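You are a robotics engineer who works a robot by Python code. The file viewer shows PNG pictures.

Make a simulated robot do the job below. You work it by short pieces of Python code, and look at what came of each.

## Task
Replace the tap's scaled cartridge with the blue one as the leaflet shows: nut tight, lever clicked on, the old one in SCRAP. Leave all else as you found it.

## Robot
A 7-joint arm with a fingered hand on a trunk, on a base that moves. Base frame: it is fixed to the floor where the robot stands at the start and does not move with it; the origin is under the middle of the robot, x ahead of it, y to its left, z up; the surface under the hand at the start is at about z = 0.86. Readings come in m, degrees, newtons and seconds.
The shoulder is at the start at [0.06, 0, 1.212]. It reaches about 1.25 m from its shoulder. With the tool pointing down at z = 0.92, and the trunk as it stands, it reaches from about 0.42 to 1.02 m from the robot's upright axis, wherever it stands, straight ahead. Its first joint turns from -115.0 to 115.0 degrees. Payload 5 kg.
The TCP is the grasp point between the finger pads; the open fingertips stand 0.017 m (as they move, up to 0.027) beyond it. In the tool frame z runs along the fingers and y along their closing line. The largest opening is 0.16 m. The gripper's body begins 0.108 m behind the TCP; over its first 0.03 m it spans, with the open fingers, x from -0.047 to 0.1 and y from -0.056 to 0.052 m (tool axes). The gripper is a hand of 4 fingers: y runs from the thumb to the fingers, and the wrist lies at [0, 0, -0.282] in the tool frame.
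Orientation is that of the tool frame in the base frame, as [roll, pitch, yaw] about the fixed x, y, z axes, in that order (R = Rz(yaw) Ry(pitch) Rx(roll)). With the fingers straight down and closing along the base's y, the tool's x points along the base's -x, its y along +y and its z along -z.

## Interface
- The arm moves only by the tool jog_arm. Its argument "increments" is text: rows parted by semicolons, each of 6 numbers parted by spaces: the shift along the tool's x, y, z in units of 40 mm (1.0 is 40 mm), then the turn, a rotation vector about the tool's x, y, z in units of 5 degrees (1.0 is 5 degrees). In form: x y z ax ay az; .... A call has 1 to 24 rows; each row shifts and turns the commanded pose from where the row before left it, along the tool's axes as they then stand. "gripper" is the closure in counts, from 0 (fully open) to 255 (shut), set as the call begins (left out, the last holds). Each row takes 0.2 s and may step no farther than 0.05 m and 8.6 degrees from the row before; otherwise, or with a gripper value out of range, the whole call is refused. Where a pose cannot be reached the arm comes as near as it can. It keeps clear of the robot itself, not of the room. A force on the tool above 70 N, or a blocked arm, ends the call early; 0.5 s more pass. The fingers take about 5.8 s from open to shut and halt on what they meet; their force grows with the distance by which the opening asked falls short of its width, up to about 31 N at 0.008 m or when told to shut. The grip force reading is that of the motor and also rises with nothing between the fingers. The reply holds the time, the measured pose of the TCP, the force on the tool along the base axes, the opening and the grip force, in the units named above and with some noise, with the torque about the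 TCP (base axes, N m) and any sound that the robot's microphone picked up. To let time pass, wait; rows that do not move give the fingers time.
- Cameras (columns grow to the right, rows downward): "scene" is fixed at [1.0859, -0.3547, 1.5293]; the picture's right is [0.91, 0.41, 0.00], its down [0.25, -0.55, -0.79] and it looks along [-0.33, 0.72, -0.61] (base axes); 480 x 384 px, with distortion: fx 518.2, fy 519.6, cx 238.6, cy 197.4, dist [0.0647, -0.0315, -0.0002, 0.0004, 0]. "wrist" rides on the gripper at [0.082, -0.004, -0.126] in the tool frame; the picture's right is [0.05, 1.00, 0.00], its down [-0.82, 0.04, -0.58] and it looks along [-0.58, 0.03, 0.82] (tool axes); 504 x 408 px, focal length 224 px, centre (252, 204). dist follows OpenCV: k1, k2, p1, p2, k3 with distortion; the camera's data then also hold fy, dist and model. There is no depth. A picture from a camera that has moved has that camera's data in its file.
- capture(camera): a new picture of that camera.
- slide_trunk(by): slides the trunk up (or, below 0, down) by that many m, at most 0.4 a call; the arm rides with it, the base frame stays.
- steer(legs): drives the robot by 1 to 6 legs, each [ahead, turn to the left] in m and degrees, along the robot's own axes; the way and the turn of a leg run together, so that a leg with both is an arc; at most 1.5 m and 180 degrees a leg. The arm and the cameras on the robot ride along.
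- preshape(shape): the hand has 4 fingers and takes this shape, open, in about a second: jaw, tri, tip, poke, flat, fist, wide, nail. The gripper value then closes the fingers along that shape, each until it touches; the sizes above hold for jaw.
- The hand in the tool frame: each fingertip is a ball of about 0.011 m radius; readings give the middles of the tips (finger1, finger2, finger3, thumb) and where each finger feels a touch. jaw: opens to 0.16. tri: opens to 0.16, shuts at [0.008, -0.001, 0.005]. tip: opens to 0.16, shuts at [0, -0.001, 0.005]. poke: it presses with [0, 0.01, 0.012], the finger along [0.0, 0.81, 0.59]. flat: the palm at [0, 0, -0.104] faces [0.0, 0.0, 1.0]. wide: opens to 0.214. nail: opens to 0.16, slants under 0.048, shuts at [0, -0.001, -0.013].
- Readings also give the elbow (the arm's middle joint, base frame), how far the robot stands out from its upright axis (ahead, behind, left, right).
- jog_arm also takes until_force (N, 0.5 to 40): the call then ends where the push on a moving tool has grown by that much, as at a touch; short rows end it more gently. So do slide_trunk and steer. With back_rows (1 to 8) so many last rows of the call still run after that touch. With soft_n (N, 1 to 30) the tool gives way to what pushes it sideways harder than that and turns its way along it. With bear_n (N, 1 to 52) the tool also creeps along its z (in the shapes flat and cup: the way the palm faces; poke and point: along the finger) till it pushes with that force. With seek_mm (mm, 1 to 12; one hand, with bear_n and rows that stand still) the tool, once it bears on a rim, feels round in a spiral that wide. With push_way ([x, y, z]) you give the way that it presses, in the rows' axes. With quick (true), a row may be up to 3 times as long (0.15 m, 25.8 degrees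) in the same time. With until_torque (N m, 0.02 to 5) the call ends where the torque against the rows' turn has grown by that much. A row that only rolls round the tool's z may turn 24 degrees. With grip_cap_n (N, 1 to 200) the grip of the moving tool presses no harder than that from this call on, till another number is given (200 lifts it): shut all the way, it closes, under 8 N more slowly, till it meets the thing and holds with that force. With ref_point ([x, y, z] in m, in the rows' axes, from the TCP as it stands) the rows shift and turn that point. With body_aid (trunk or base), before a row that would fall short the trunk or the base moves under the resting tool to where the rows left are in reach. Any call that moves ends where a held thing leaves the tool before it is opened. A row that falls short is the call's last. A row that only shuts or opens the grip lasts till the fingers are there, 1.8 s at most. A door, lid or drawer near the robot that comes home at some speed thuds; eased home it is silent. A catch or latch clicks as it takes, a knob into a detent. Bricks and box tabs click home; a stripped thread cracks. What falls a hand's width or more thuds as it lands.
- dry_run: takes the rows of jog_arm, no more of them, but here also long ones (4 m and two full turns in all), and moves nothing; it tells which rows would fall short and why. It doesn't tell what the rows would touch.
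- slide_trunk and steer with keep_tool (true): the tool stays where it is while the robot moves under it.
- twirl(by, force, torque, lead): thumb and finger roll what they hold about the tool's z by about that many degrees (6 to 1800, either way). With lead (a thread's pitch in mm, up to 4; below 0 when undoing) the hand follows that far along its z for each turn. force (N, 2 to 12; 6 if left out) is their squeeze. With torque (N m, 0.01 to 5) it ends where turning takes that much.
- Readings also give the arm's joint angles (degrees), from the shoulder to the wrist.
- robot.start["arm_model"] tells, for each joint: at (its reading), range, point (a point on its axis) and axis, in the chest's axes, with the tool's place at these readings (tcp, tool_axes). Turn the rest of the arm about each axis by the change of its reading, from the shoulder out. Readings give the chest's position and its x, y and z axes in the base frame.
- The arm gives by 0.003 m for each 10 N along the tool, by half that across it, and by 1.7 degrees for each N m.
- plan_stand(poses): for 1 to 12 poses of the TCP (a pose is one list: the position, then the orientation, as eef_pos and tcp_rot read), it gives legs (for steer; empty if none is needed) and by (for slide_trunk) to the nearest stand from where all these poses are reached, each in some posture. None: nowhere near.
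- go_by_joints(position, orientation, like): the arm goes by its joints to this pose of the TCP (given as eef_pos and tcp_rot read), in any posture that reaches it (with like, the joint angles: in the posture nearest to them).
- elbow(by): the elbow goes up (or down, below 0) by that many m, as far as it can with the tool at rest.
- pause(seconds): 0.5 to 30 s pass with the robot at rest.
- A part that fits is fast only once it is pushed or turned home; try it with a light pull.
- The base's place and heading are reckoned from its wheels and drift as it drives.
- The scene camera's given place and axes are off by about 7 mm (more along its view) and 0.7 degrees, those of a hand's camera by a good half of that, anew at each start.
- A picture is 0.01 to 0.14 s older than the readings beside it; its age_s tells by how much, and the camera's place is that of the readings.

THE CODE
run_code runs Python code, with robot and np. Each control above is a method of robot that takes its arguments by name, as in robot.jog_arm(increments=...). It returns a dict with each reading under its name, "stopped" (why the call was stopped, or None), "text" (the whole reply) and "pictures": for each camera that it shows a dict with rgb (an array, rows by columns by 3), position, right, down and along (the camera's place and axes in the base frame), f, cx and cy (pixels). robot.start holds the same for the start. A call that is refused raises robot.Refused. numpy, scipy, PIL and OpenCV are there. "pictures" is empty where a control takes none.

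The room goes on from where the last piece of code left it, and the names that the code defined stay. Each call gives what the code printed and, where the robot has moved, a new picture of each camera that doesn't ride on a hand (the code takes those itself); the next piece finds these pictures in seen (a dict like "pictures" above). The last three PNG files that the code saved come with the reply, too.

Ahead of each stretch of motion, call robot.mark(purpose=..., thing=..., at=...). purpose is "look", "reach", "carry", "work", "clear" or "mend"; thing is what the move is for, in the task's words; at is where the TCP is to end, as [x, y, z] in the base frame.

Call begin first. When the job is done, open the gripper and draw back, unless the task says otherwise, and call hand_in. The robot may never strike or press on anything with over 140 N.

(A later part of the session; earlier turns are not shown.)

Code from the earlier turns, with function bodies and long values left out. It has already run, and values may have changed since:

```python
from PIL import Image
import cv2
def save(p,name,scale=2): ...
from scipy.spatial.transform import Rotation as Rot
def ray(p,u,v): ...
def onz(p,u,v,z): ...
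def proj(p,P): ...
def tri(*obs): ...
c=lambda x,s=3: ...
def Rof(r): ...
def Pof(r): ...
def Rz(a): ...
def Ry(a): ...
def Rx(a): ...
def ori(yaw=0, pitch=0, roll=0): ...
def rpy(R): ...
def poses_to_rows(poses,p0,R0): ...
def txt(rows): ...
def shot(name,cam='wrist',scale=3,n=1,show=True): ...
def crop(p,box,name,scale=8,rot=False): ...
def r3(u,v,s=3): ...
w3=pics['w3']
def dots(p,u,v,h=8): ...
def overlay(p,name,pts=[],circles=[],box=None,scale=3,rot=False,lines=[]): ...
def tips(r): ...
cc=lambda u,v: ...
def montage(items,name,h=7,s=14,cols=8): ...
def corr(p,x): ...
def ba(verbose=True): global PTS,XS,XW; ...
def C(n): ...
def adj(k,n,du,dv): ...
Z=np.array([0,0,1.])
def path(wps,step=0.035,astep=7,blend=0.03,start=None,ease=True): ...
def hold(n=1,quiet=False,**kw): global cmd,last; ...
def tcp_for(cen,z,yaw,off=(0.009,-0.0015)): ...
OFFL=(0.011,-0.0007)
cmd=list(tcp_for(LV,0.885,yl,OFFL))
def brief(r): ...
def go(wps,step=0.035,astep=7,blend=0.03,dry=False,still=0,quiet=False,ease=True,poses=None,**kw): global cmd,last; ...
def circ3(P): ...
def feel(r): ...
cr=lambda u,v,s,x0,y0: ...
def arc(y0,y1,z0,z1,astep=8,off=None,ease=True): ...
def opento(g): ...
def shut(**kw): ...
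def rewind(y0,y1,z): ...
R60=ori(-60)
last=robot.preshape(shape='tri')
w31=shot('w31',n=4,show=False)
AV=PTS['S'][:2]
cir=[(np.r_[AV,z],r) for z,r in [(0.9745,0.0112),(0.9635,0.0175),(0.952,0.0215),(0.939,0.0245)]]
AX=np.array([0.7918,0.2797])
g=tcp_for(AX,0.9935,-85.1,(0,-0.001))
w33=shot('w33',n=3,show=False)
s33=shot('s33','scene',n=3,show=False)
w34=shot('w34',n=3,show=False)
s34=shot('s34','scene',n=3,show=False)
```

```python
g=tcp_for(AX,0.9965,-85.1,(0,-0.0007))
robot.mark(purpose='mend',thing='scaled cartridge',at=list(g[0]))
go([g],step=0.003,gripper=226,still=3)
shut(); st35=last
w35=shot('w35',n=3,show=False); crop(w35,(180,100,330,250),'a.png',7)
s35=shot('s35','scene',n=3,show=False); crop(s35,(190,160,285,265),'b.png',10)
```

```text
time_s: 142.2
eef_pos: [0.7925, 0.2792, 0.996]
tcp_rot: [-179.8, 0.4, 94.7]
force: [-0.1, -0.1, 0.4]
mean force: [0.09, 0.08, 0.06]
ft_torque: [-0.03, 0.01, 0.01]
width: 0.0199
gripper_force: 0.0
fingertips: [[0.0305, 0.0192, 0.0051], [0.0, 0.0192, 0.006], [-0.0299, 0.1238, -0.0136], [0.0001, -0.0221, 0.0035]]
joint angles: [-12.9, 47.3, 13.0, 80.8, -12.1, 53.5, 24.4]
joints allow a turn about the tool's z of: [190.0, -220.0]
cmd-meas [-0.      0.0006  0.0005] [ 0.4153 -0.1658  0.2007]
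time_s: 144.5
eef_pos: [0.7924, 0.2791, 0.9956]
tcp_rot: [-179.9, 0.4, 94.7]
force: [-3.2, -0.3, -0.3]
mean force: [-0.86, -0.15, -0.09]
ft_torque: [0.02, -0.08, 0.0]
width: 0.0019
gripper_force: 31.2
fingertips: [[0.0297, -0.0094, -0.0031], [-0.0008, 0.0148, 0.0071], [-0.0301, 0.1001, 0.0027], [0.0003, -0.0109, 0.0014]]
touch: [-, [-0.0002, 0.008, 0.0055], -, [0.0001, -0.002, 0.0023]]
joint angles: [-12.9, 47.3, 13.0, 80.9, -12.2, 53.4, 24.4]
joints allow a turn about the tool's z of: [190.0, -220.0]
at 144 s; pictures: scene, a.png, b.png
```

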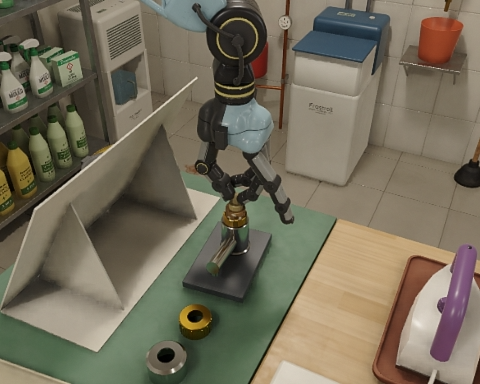

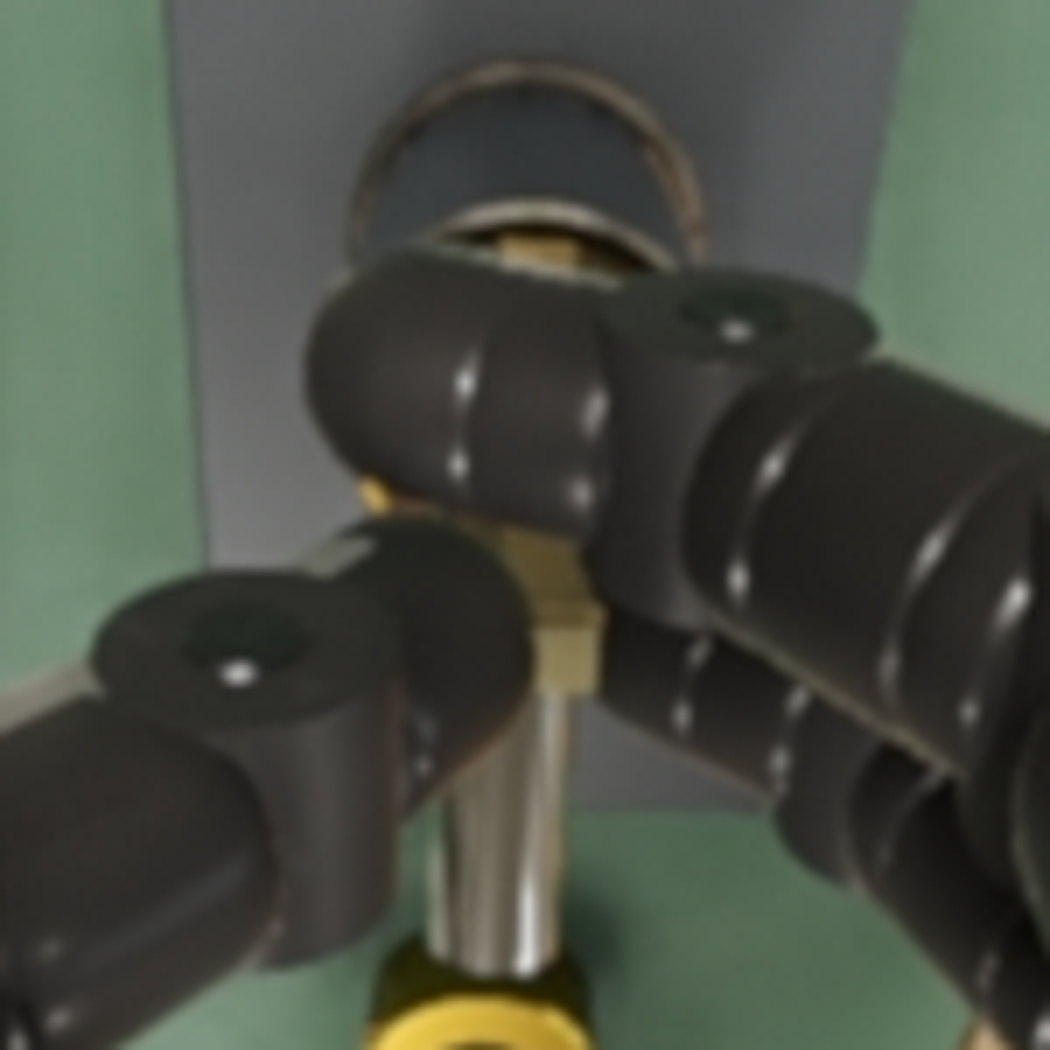

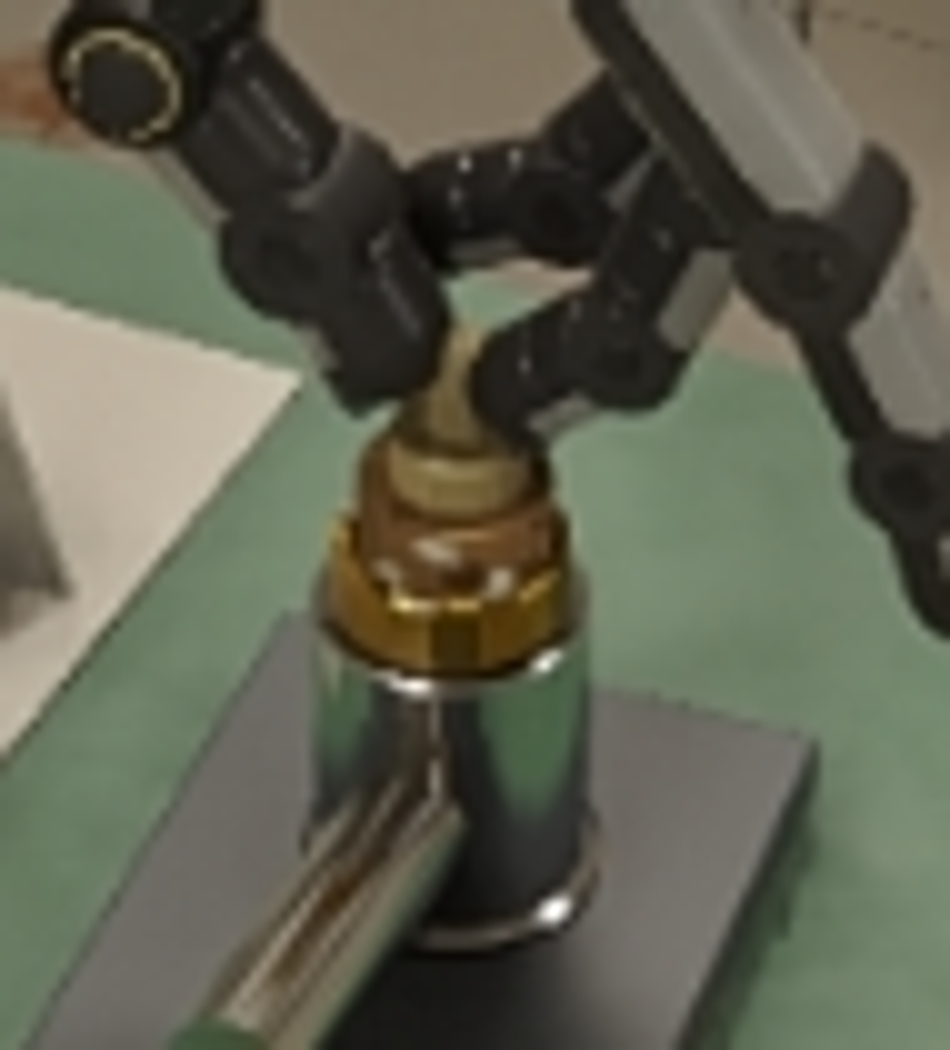

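```python
robot.mark(purpose='work',thing='scaled cartridge',at=list(cmd[0]+0.06*Z))
go([(cmd[0]+[-0.0008,0,0.002],cmd[1]),(cmd[0]+[-0.001,0,0.011],cmd[1])],step=0.002,blend=0.001)
w36=shot('w36',n=3,show=False); crop(w36,(180,100,330,250),'a.png',7)
s36=shot('s36','scene',n=3,show=False); crop(s36,(190,160,285,265),'b.png',10)
```

```text
time_s: 146.7
eef_pos: [0.7938, 0.2793, 1.0084]
tcp_rot: [180.0, 0.3, 94.6]
force: [1.8, 0.2, -1.3]
ft_torque: [0.0, -0.12, 0.0]
width: 0.0003
gripper_force: 31.0
fingertips: [[0.0303, -0.011, -0.0035], [0.0002, 0.0151, 0.0071], [-0.03, 0.0951, 0.0052], [-0.0006, -0.0105, 0.0021]]
touch: [-, [0.0002, 0.008, 0.0067], -, [0.0, -0.0012, 0.0029]]
joint angles: [-12.8, 46.5, 13.0, 80.7, -12.0, 54.3, 24.3]
joints allow a turn about the tool's z of: [190.0, -220.0]
cmd-meas [-0.0023  0.0005 -0.0009] [0.299  0.0248 0.3   ]
at 147 s; pictures: scene, a.png, b.png
```

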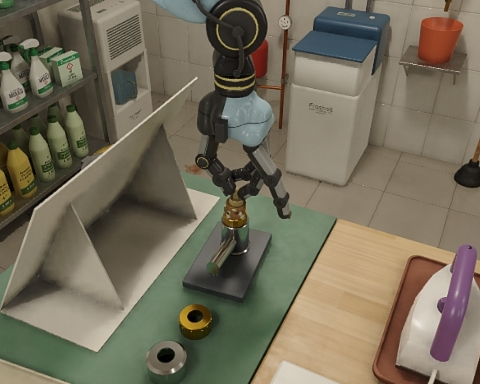

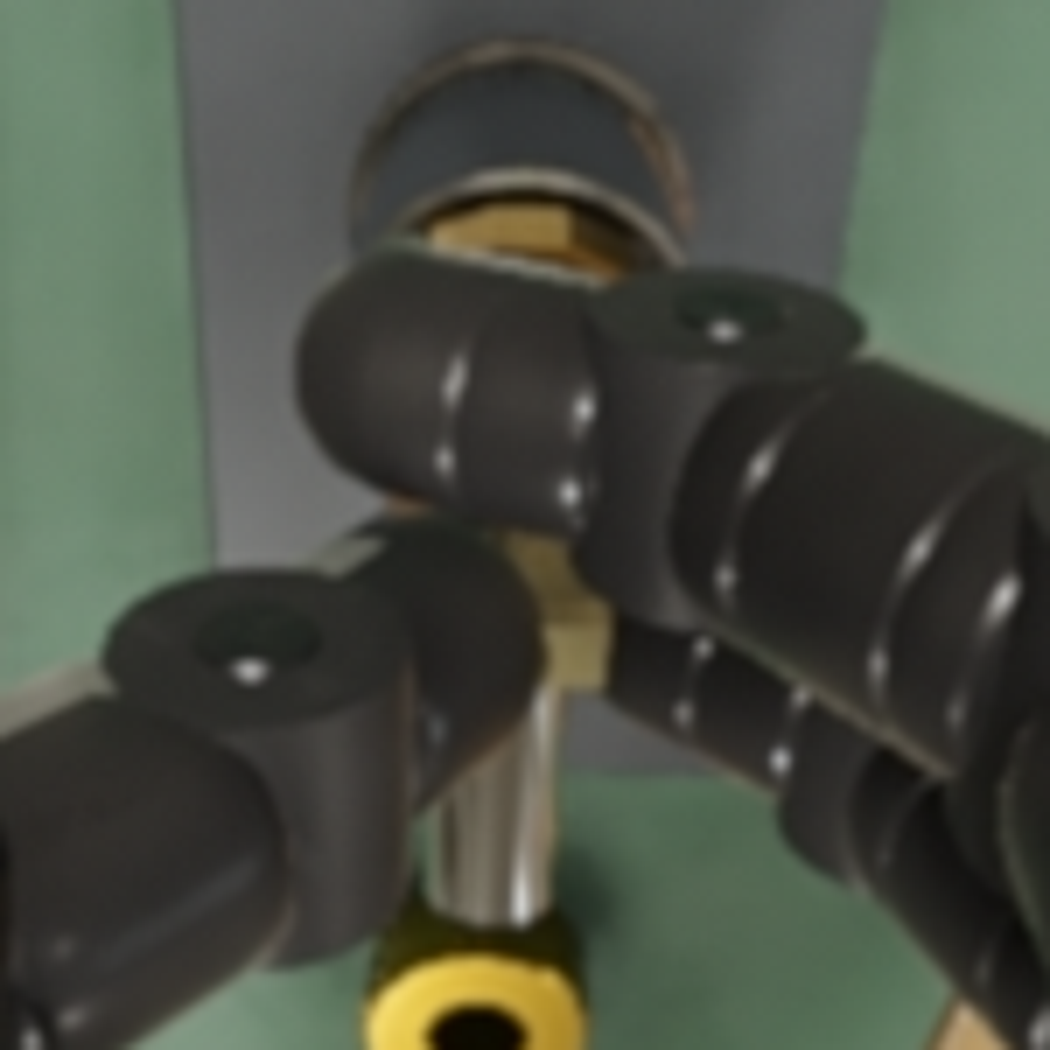

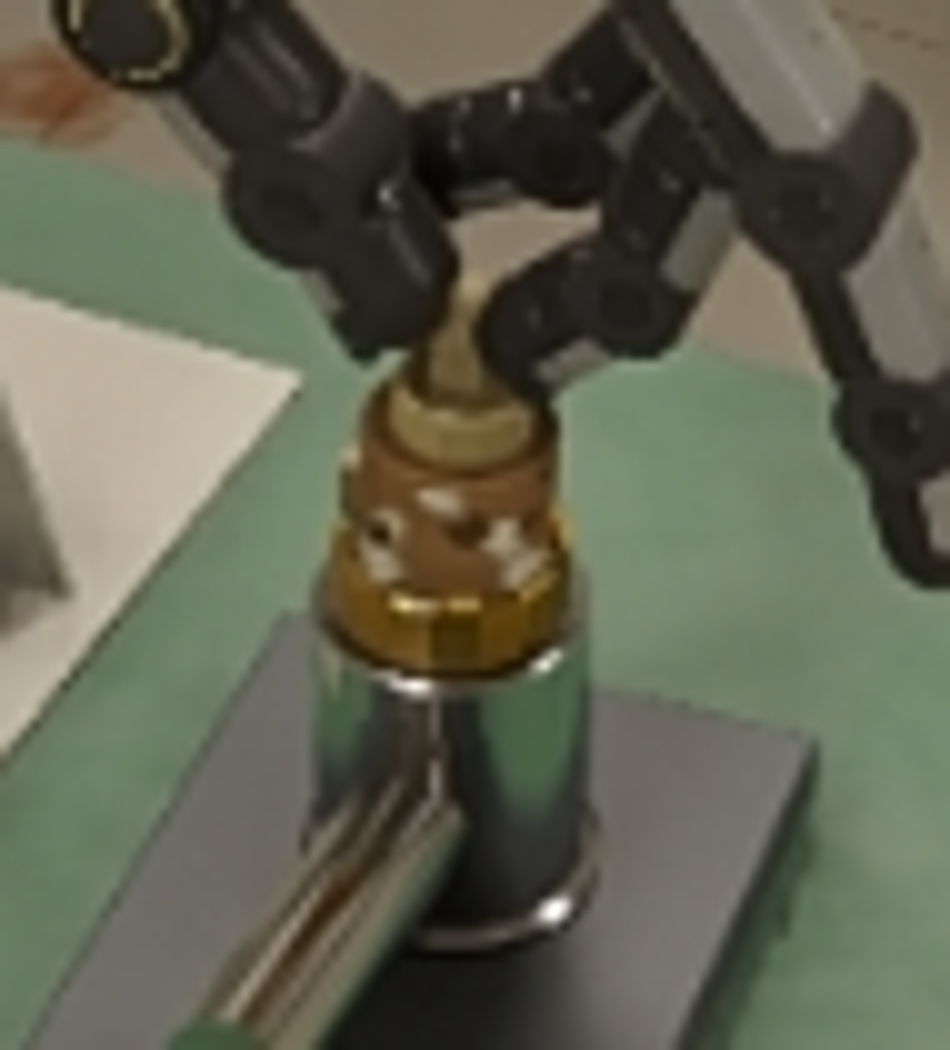

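```python
go([(cmd[0]+[0.0025,0,0.02],cmd[1]),(cmd[0]+[0.004,0,0.05],cmd[1])],step=0.006,blend=0.004,grip_cap_n=18)
w37=shot('w37',n=3,show=False); crop(w37,(180,100,330,250),'a.png',7)
s37=shot('s37','scene',n=3,show=False); crop(s37,(190,140,285,245),'b.png',10)
print('red',onz(C('w1'),*r3(1395,962),0.885),onz(C('w1'),*r3(1505,1140),0.885),onz(C('w3'),*cc(512,920),0.885),onz(C('w3'),*cc(520,975),0.885))
crop(w3,(140,290,200,350),'c.png',12)
```

```text
time_s: 149.1
eef_pos: [0.7958, 0.2811, 1.0584]
tcp_rot: [-179.9, 0.3, 94.7]
force: [-0.3, 0.6, -0.8]
ft_torque: [0.01, 0.02, 0.03]
width: 0.0003
gripper_force: 18.3
fingertips: [[0.0303, -0.0049, 0.0004], [0.0001, 0.0139, 0.0059], [-0.03, 0.0951, 0.0052], [0.0003, -0.0115, 0.0038]]
touch: [-, [-0.0006, 0.0071, 0.0068], -, [0.0011, -0.0018, 0.0043]]
joint angles: [-12.7, 44.0, 13.4, 78.5, -11.1, 59.0, 23.6]
joints allow a turn about the tool's z of: [190.0, -220.0]
cmd-meas [-0.0003 -0.0013 -0.0009] [ 0.3073 -0.0745  0.2003]
red [ 0.5959 -0.4118  0.885 ] [ 0.5064 -0.4149  0.885 ] [ 0.6026 -0.3766  0.885 ] [ 0.6031 -0.4974  0.885 ]
at 149 s; pictures: scene, a.png, b.png, c.png
```

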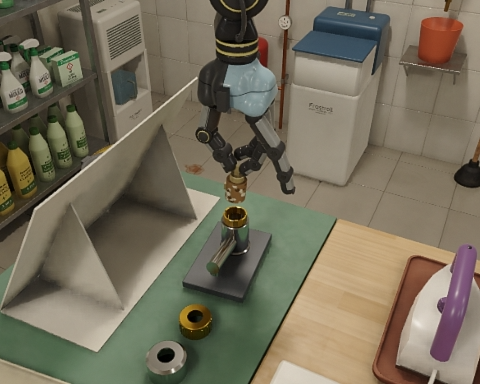

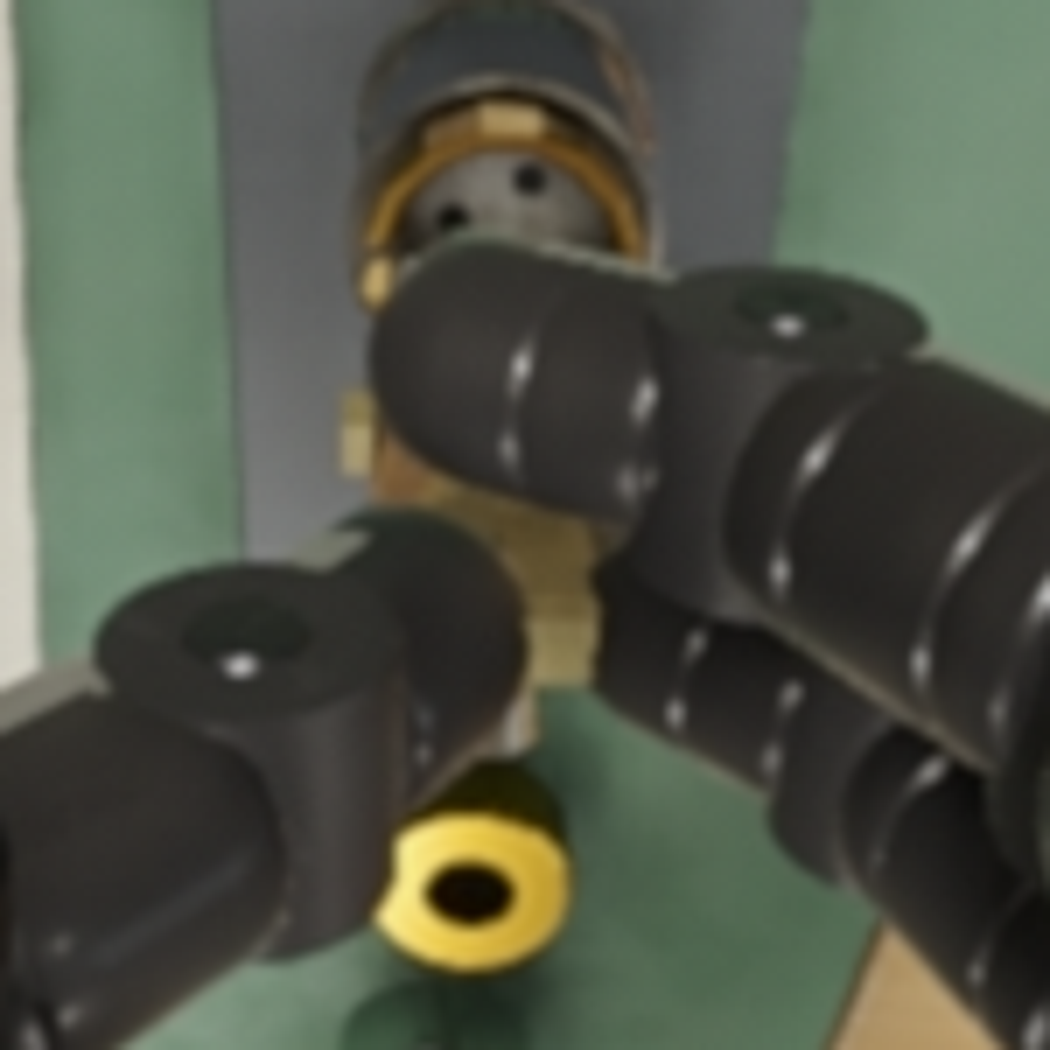

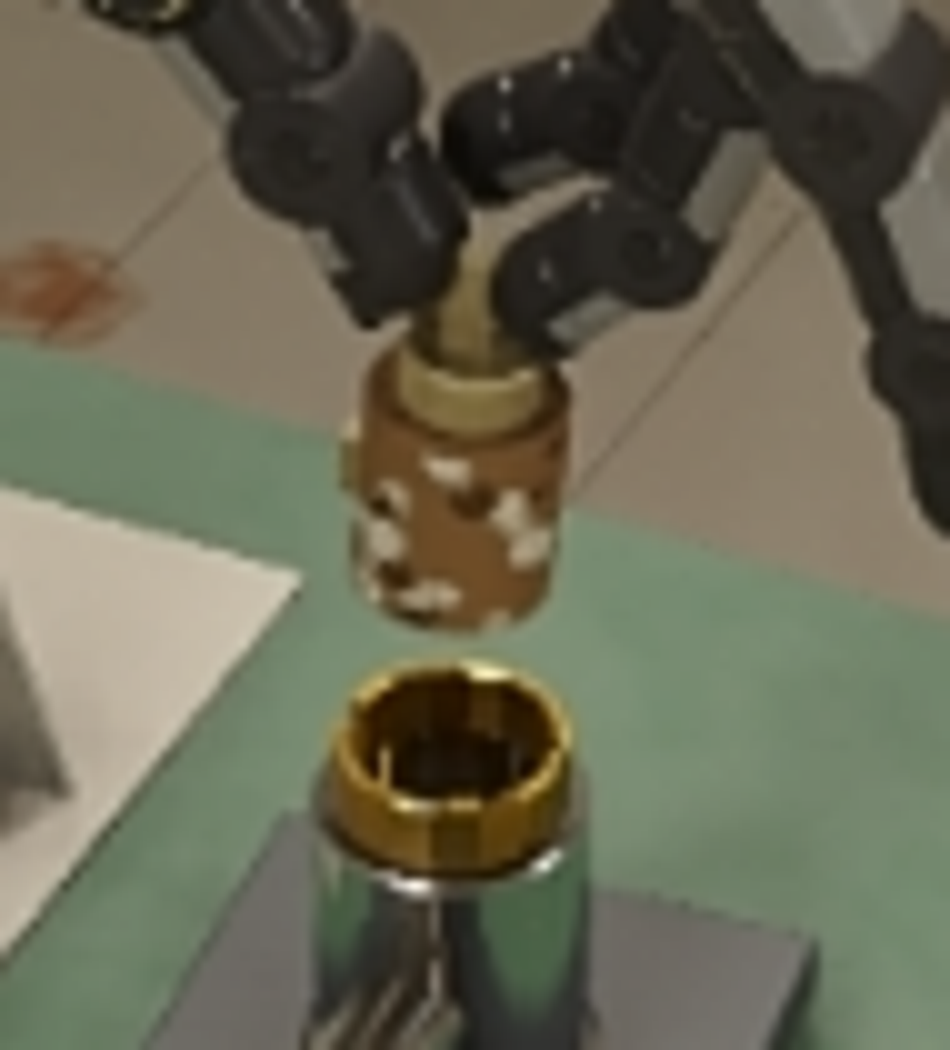

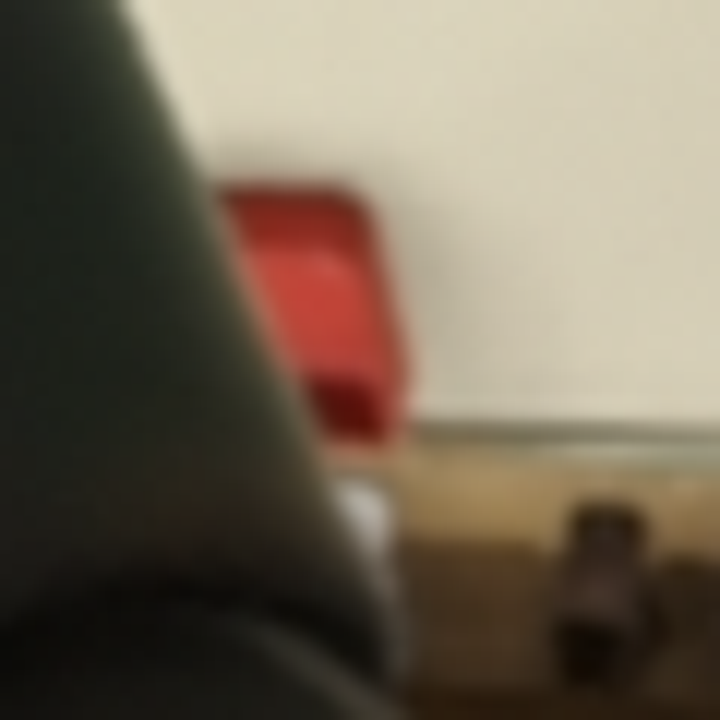

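```python
robot.mark(purpose='carry',thing='scaled cartridge',at=[0.55,-0.465,0.938])
W=[([0.80,0.0,1.06],ori(-70)),([0.74,-0.17,1.06],ori(-50)),([0.56,-0.44,1.04],ori(-20))]
go(W,dry=True,blend=0.08,step=0.04)
go(W,blend=0.08,step=0.04)
w38=shot('w38',n=3,show=False); crop(w38,(0,0,504,408),'a.png',3,True)
s38=shot('s38','scene',n=6,show=False); crop(s38,(200,180,275,265),'b.png',12)
```

```text
22 every row is in reach
fingertips at the last pose, as now bent (base frame): [[0.527, -0.433, 1.041], [0.562, -0.426, 1.034], [0.618, -0.36, 1.036], [0.553, -0.45, 1.037]]
time_s: 154.6
eef_pos: [0.5586, -0.4384, 1.0414]
tcp_rot: [-179.7, -0.2, 159.5]
force: [-0.2, -0.4, -1.0]
ft_torque: [-0.02, 0.02, 0.03]
width: 0.0003
gripper_force: 17.9
fingertips: [[0.0306, -0.004, 0.0011], [0.0001, 0.0139, 0.0059], [-0.0305, 0.095, 0.004], [0.0003, -0.0115, 0.0038]]
touch: [-, [-0.0003, 0.0057, 0.007], -, [-0.0005, -0.0031, 0.004]]
joint angles: [60.9, 34.7, 26.4, 101.8, -20.3, 48.1, -94.4]
joints allow a turn about the tool's z of: [330.0, -110.0]
cmd-meas [ 0.0014 -0.0016 -0.0014] [ 0.2122 -0.2915  0.4995]
at 155 s; pictures: scene, a.png, b.png
```

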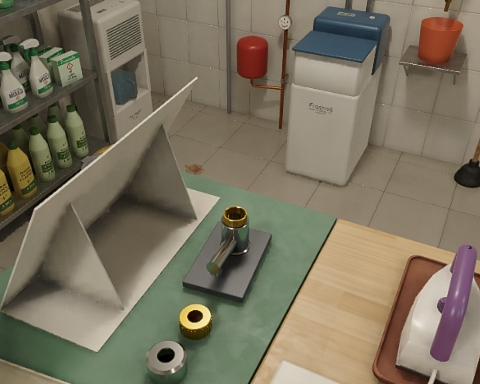

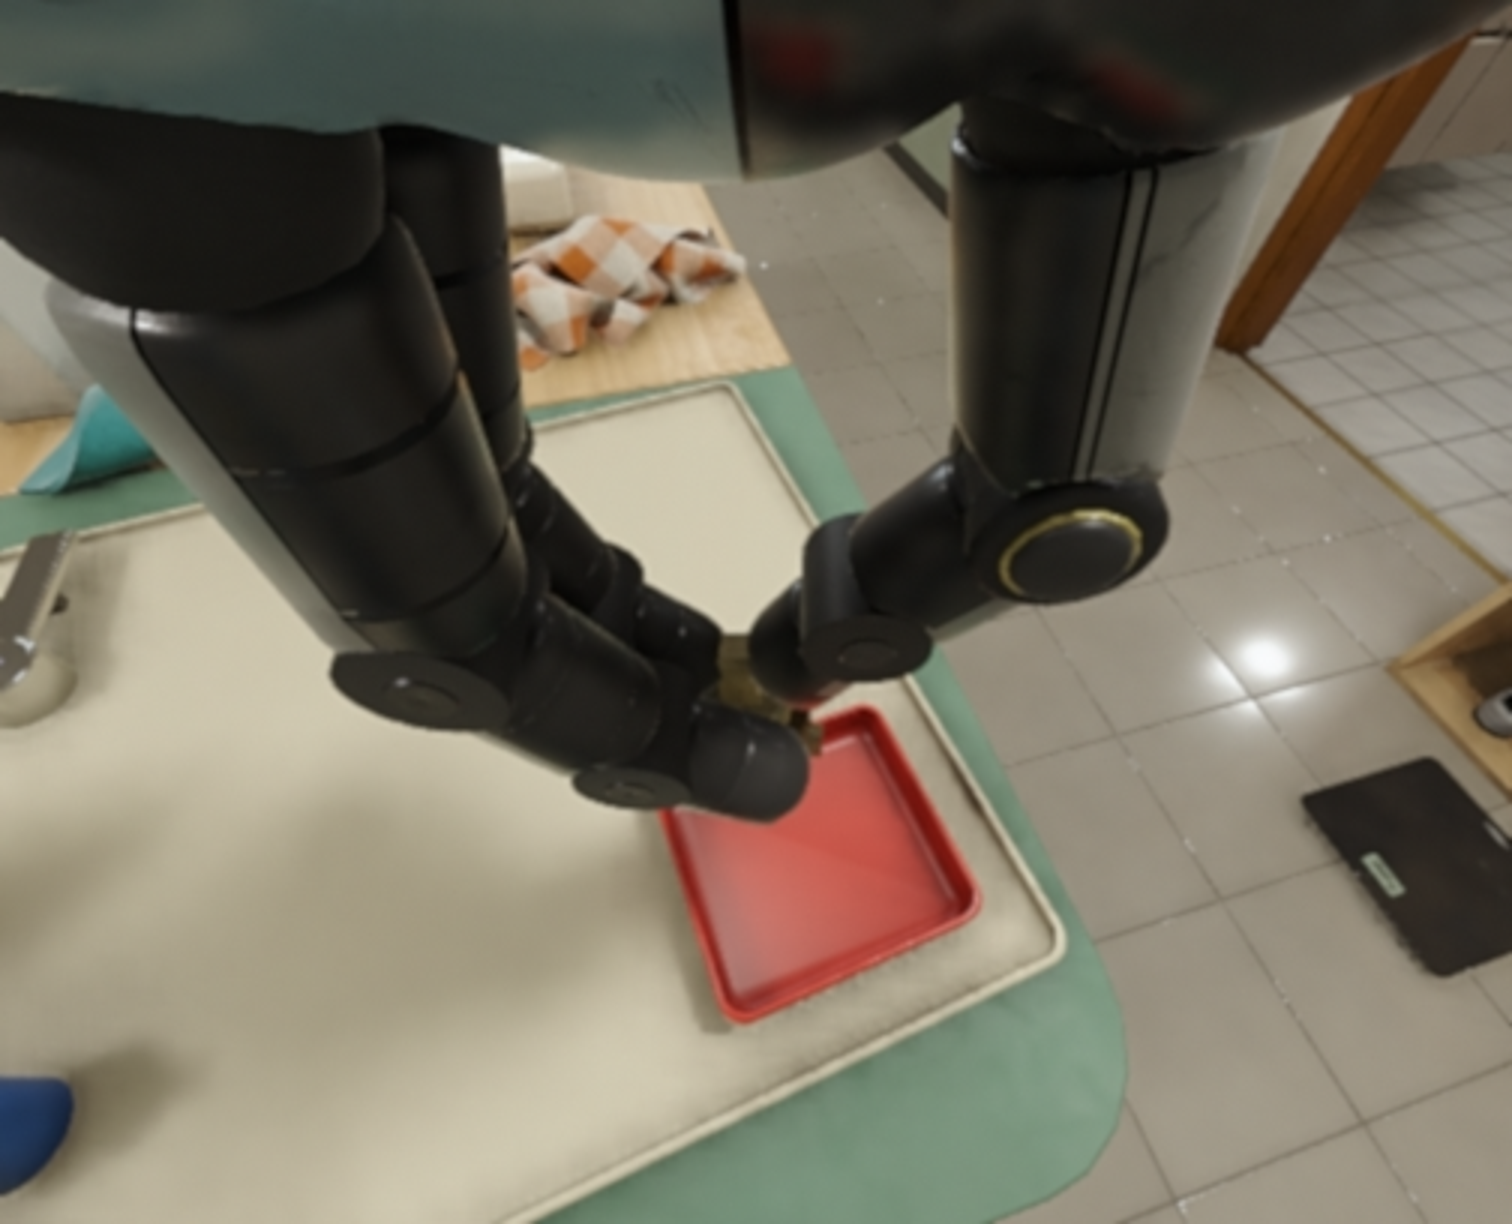

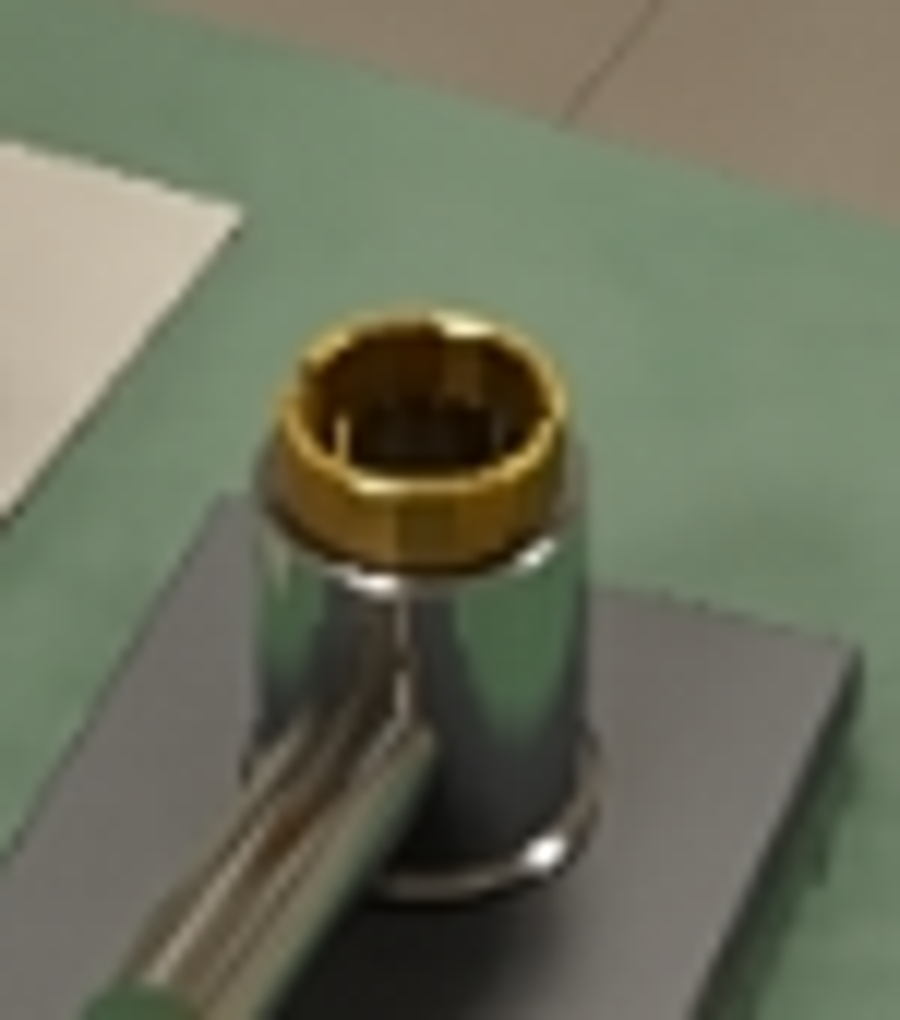

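```python
a,e=tri((C('w38'),*r3(735,1022)),(C('w1'),*r3(1508,1158)));print(a,e)
b,e=tri((C('w38'),*r3(870,706)),(C('w3'),*cc(521,980)));print(b,e)
zc=0.885
cs=[onz(C('w38'),*r3(*q),zc) for q in [(735,1025),(985,908),(870,704)]]; print(cs)
BIN=(cs[0]+cs[2])/2; print(BIN)
R20=ori(-10)
robot.mark(purpose='carry',thing='scaled cartridge',at=[BIN[0]-0.005,BIN[1]+0.004,0.938])
go([([BIN[0]-0.005,BIN[1]+0.004,0.955],R20)],step=0.02)
w39=shot('w39',n=4,show=False); crop(w39,(130,20,380,220),'a.png',6,True)
```

```text
[ 0.499  -0.4158  0.8794] [0.0004038159415343539, 0.00040381594153439236]
[ 0.6021 -0.5142  0.8824] [0.0005322784930773258, 0.000532278493077133]
[array([ 0.4974, -0.4156,  0.885 ]), array([ 0.5051, -0.521 ,  0.885 ]), array([ 0.6014, -0.5134,  0.885 ])]
[ 0.5494 -0.4645  0.885 ]
time_s: 156.4
eef_pos: [0.5411, -0.4587, 0.957]
tcp_rot: [-179.9, 0.1, 169.6]
force: [-0.1, 0.7, -1.3]
ft_torque: [-0.01, -0.02, 0.02]
width: 0.0003
gripper_force: 17.8
fingertips: [[0.0306, -0.004, 0.0011], [0.0001, 0.0139, 0.0059], [-0.0305, 0.095, 0.004], [0.0003, -0.0115, 0.0038]]
touch: [-, [0.0002, 0.006, 0.0071], -, [-0.0001, -0.0028, 0.0055]]
joint angles: [62.5, 41.5, 25.4, 103.2, -25.7, 41.0, -102.7]
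joints allow a turn about the tool's z of: [340.0, -100.0]
cmd-meas [ 0.0033 -0.0018 -0.002 ] [0.1161 0.0807 0.4001]
at 156 s; pictures: scene, a.png
```

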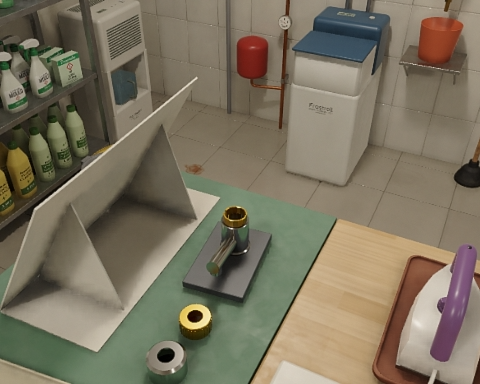

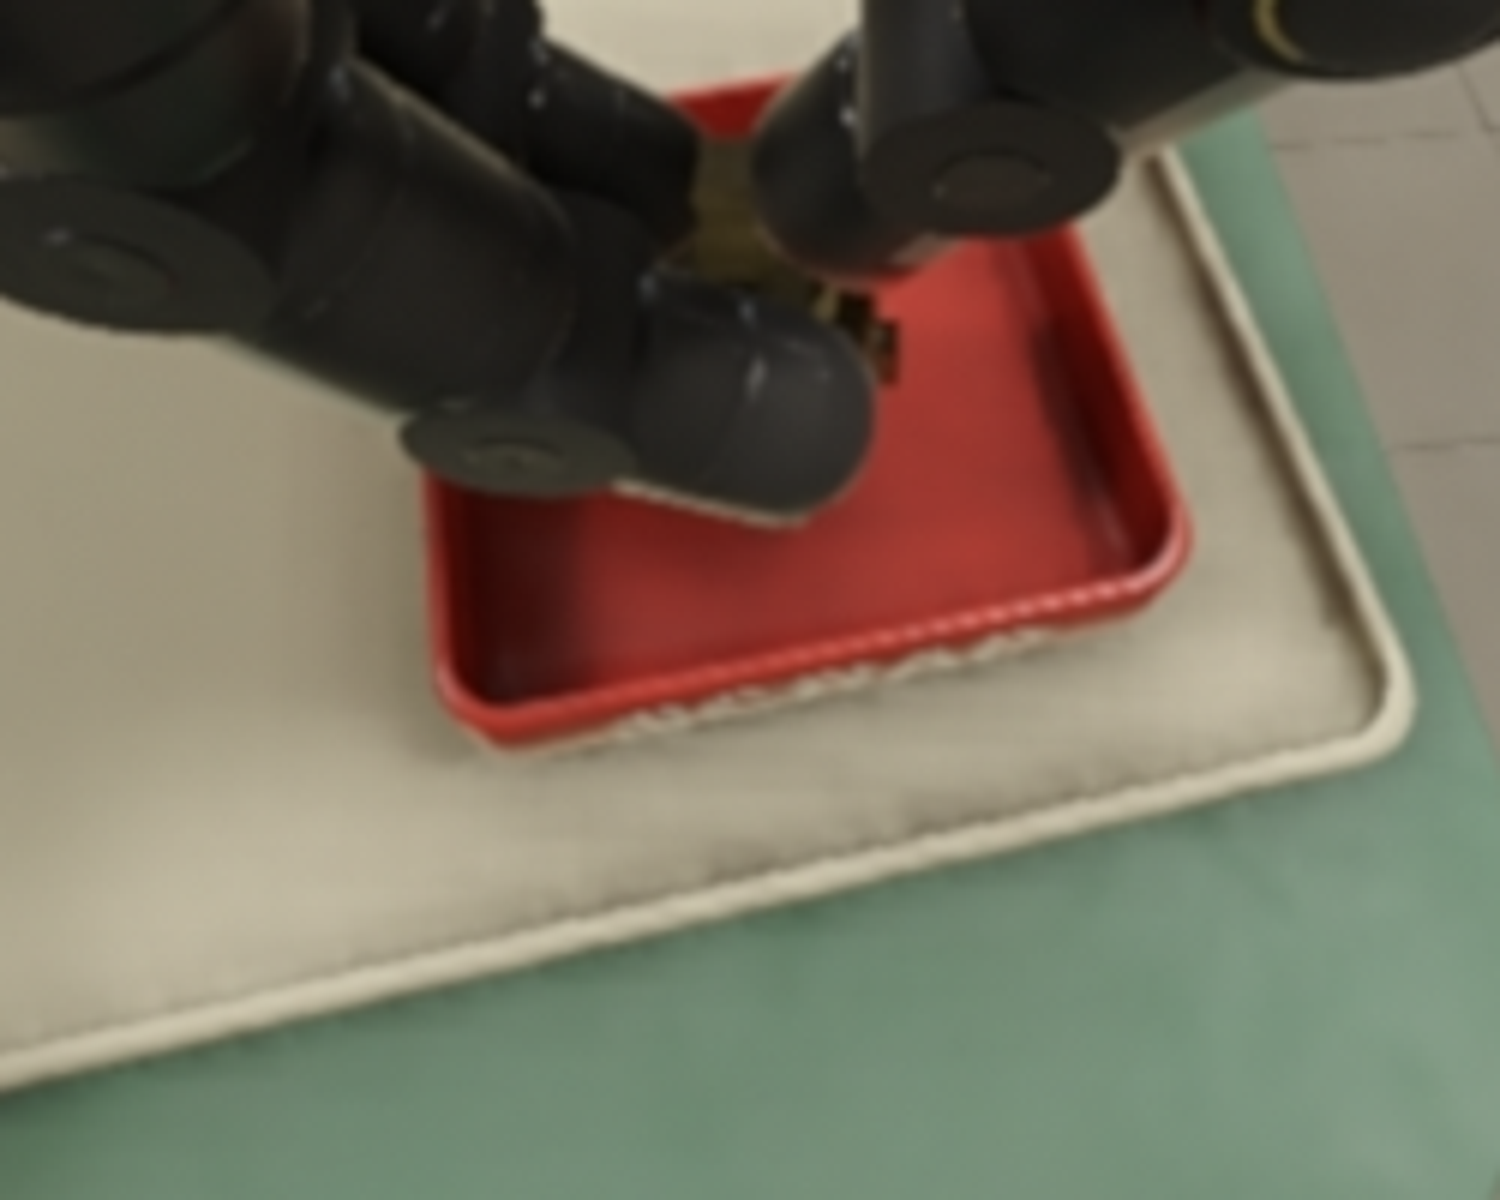

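```python
go([(np.r_[cmd[0][:2],0.925],R20)],step=0.003,until_force=2)
robot.mark(purpose='clear',thing='scaled cartridge',at=list(cmd[0]+0.05*Z))
opento(200); brief(last)
w40=shot('w40',n=6,show=False); crop(w40,(130,20,380,220),'a.png',6,True)
# unwarp the label
p=C('w40'); A_=np.array([0.4985,-0.418]); B_=np.array([0.5055,-0.52])
mx=np.zeros((240,800),np.float32); my=mx.copy()
for i,z in enumerate(np.linspace(0.895,0.845,240)):
    for j in range(0,800):
        q=proj(p,np.r_[A_+(B_-A_)*j/799,z]); mx[i,j],my[i,j]=q
Image.fromarray(cv2.remap(p['rgb'],mx,my,cv2.INTER_CUBIC)).save('b.png')
```

```text
time_s: 158.6
eef_pos: [0.5413, -0.4603, 0.94]
tcp_rot: [-179.9, 0.1, 169.6]
force: [0.1, 0.0, -0.2]
ft_torque: [0.0, 0.04, -0.01]
width: 0.0003
gripper_force: 18.0
fingertips: [[0.0306, -0.004, 0.0011], [0.0001, 0.0139, 0.0059], [-0.0305, 0.095, 0.004], [-0.0002, -0.0127, 0.0041]]
touch: [-, [0.0, 0.0065, 0.0072], -, [0.0003, -0.0033, 0.0049]]
joint angles: [62.0, 42.9, 24.6, 103.0, -26.4, 39.7, -102.2]
joints allow a turn about the tool's z of: [340.0, -100.0]
stopped in row 8: the force on the tool changed by as much as was asked; the commanded pose now lies on the row's line, as far along as the tool got
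cmd-meas [ 0.0031 -0.0002  0.    ] [0.1161 0.0807 0.4001]
time_s: 160.2
eef_pos: [0.5414, -0.4603, 0.9404]
tcp_rot: [-179.9, 0.1, 169.6]
force: [0.2, 0.2, -0.4]
mean force: [-0.04, -0.16, -0.35]
ft_torque: [0.02, -0.02, 0.01]
width: 0.0353
gripper_force: 0.2
fingertips: [[0.0297, 0.0263, 0.0065], [-0.0001, 0.0279, 0.006], [-0.0295, 0.1209, -0.0121], [0.0006, -0.0304, 0.0035]]
joint angles: [62.0, 42.9, 24.6, 103.0, -26.3, 39.7, -102.2]
joints allow a turn about the tool's z of: [340.0, -100.0]
at 160 s; pictures: scene, a.png, b.png
```

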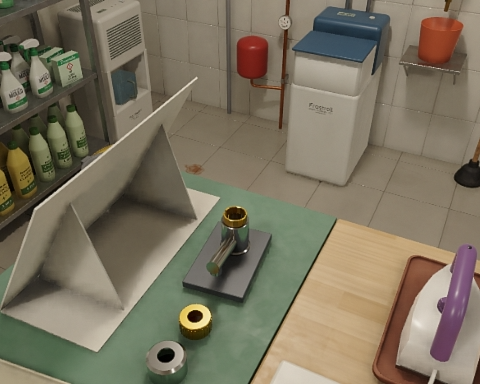

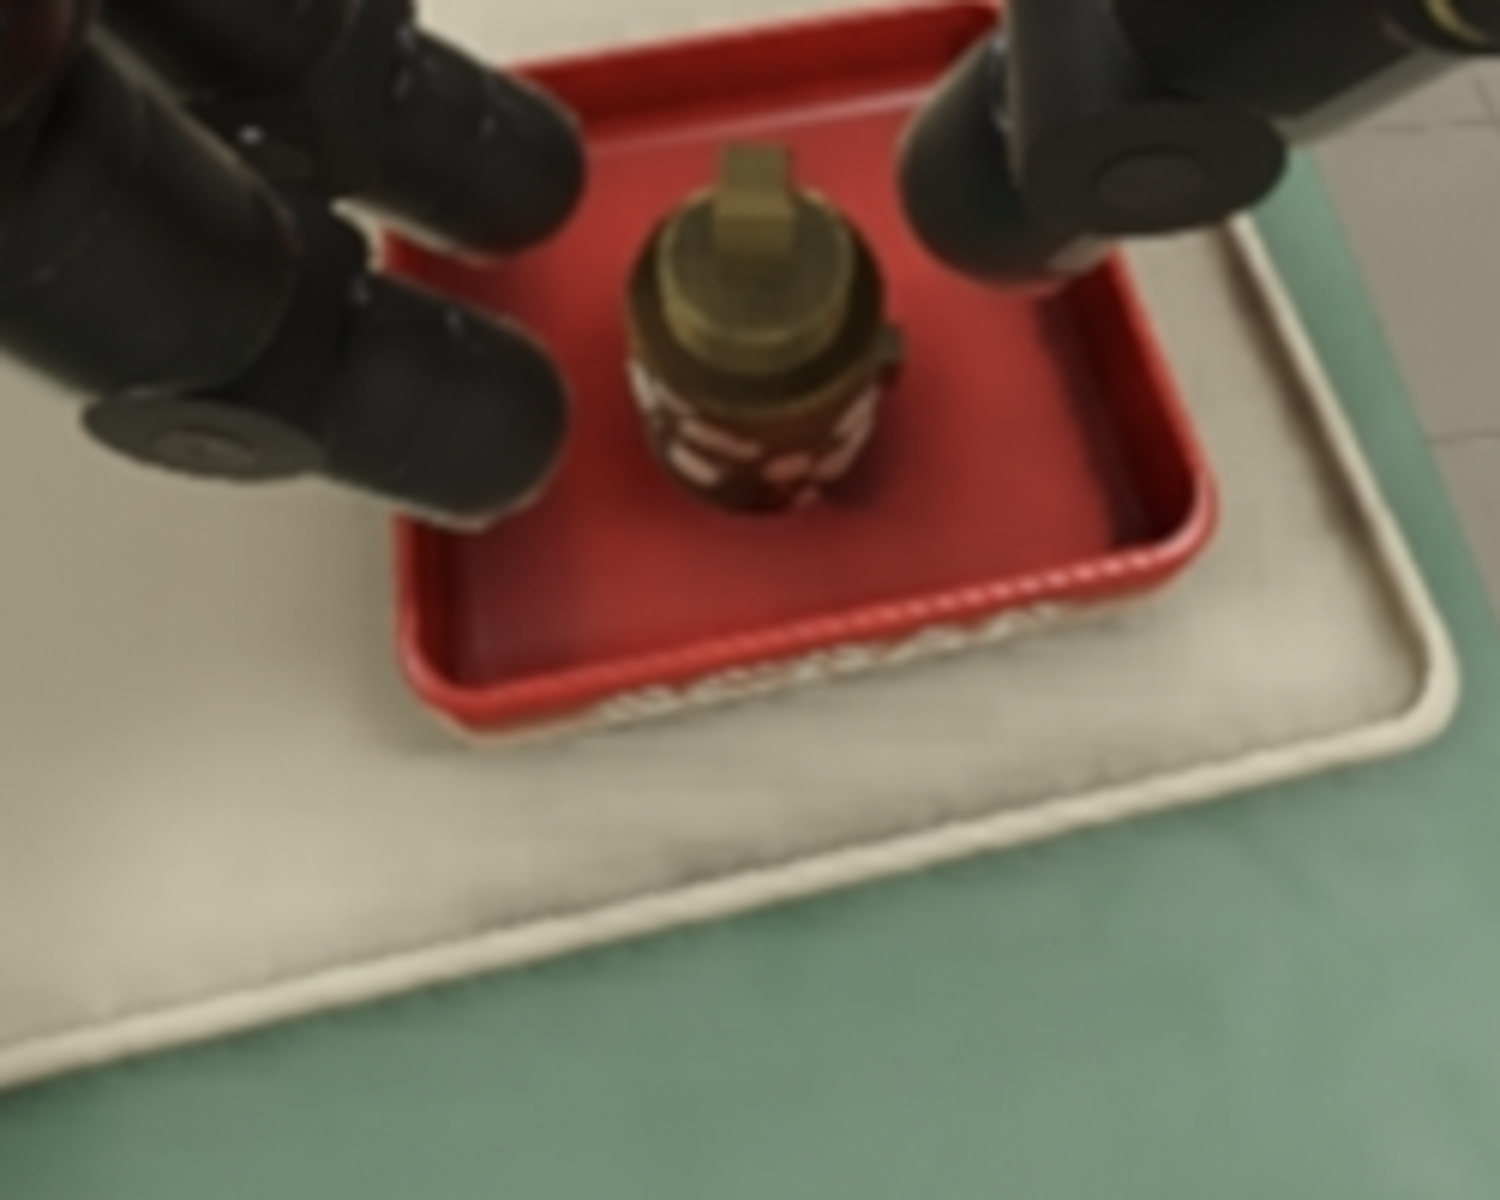

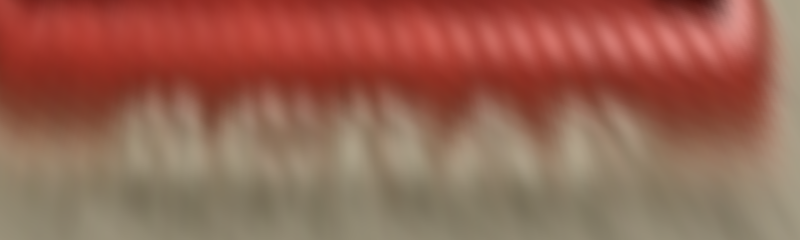

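```python
def sync(a=1.0,b=None):
    global cmd
    b=a if b is None else b
    rv=Rot.from_matrix(Rof(last)@cmd[1].T).as_rotvec()
    cmd=[cmd[0]+a*(Pof(last)-cmd[0]),Rot.from_rotvec(b*rv).as_matrix()@cmd[1]]
sync(0.85,0); cmd[1]=Rot.from_rotvec([-0.2,0.05,-0.35],degrees=True).as_matrix()@cmd[1]
bs=(140+50-c(567,16)-1,40+50-c(265,16)-1)
BL=onz(C('w1'),*bs,0.935); print(BL)
robot.mark(purpose='reach',thing='blue cartridge',at=list(tcp_for(BL,0.903,-5,OFFL)[0]))
go([(cmd[0]+0.06*Z,R20),([0.555,-0.27,1.0],ori(-6)),tcp_for(BL,0.975,-5,OFFL)],gripper=168,blend=0.02)
w41=shot('w41',n=4); crop(w41,(200,90,310,200),'a.png',10); st41=last
```

```text
[ 0.5465 -0.1648  0.935 ]
time_s: 163.1
eef_pos: [0.5573, -0.1647, 0.9762]
tcp_rot: [179.9, 0.2, 174.9]
force: [0.7, -0.6, -0.3]
ft_torque: [0.0, -0.01, 0.01]
width: 0.0551
gripper_force: 0.1
fingertips: [[0.0293, 0.0372, 0.0063], [-0.0006, 0.0384, 0.0064], [-0.0303, 0.1251, -0.0144], [0.0, -0.0396, 0.0041]]
joint angles: [41.8, 29.1, 27.6, 124.5, -25.2, 31.6, -80.4]
joints allow a turn about the tool's z of: [330.0, -130.0]
cmd-meas [ 0.0003 -0.0003 -0.0012] [-0.082   0.208   0.0998]
at 163 s; pictures: scene, w41.png, a.png
```

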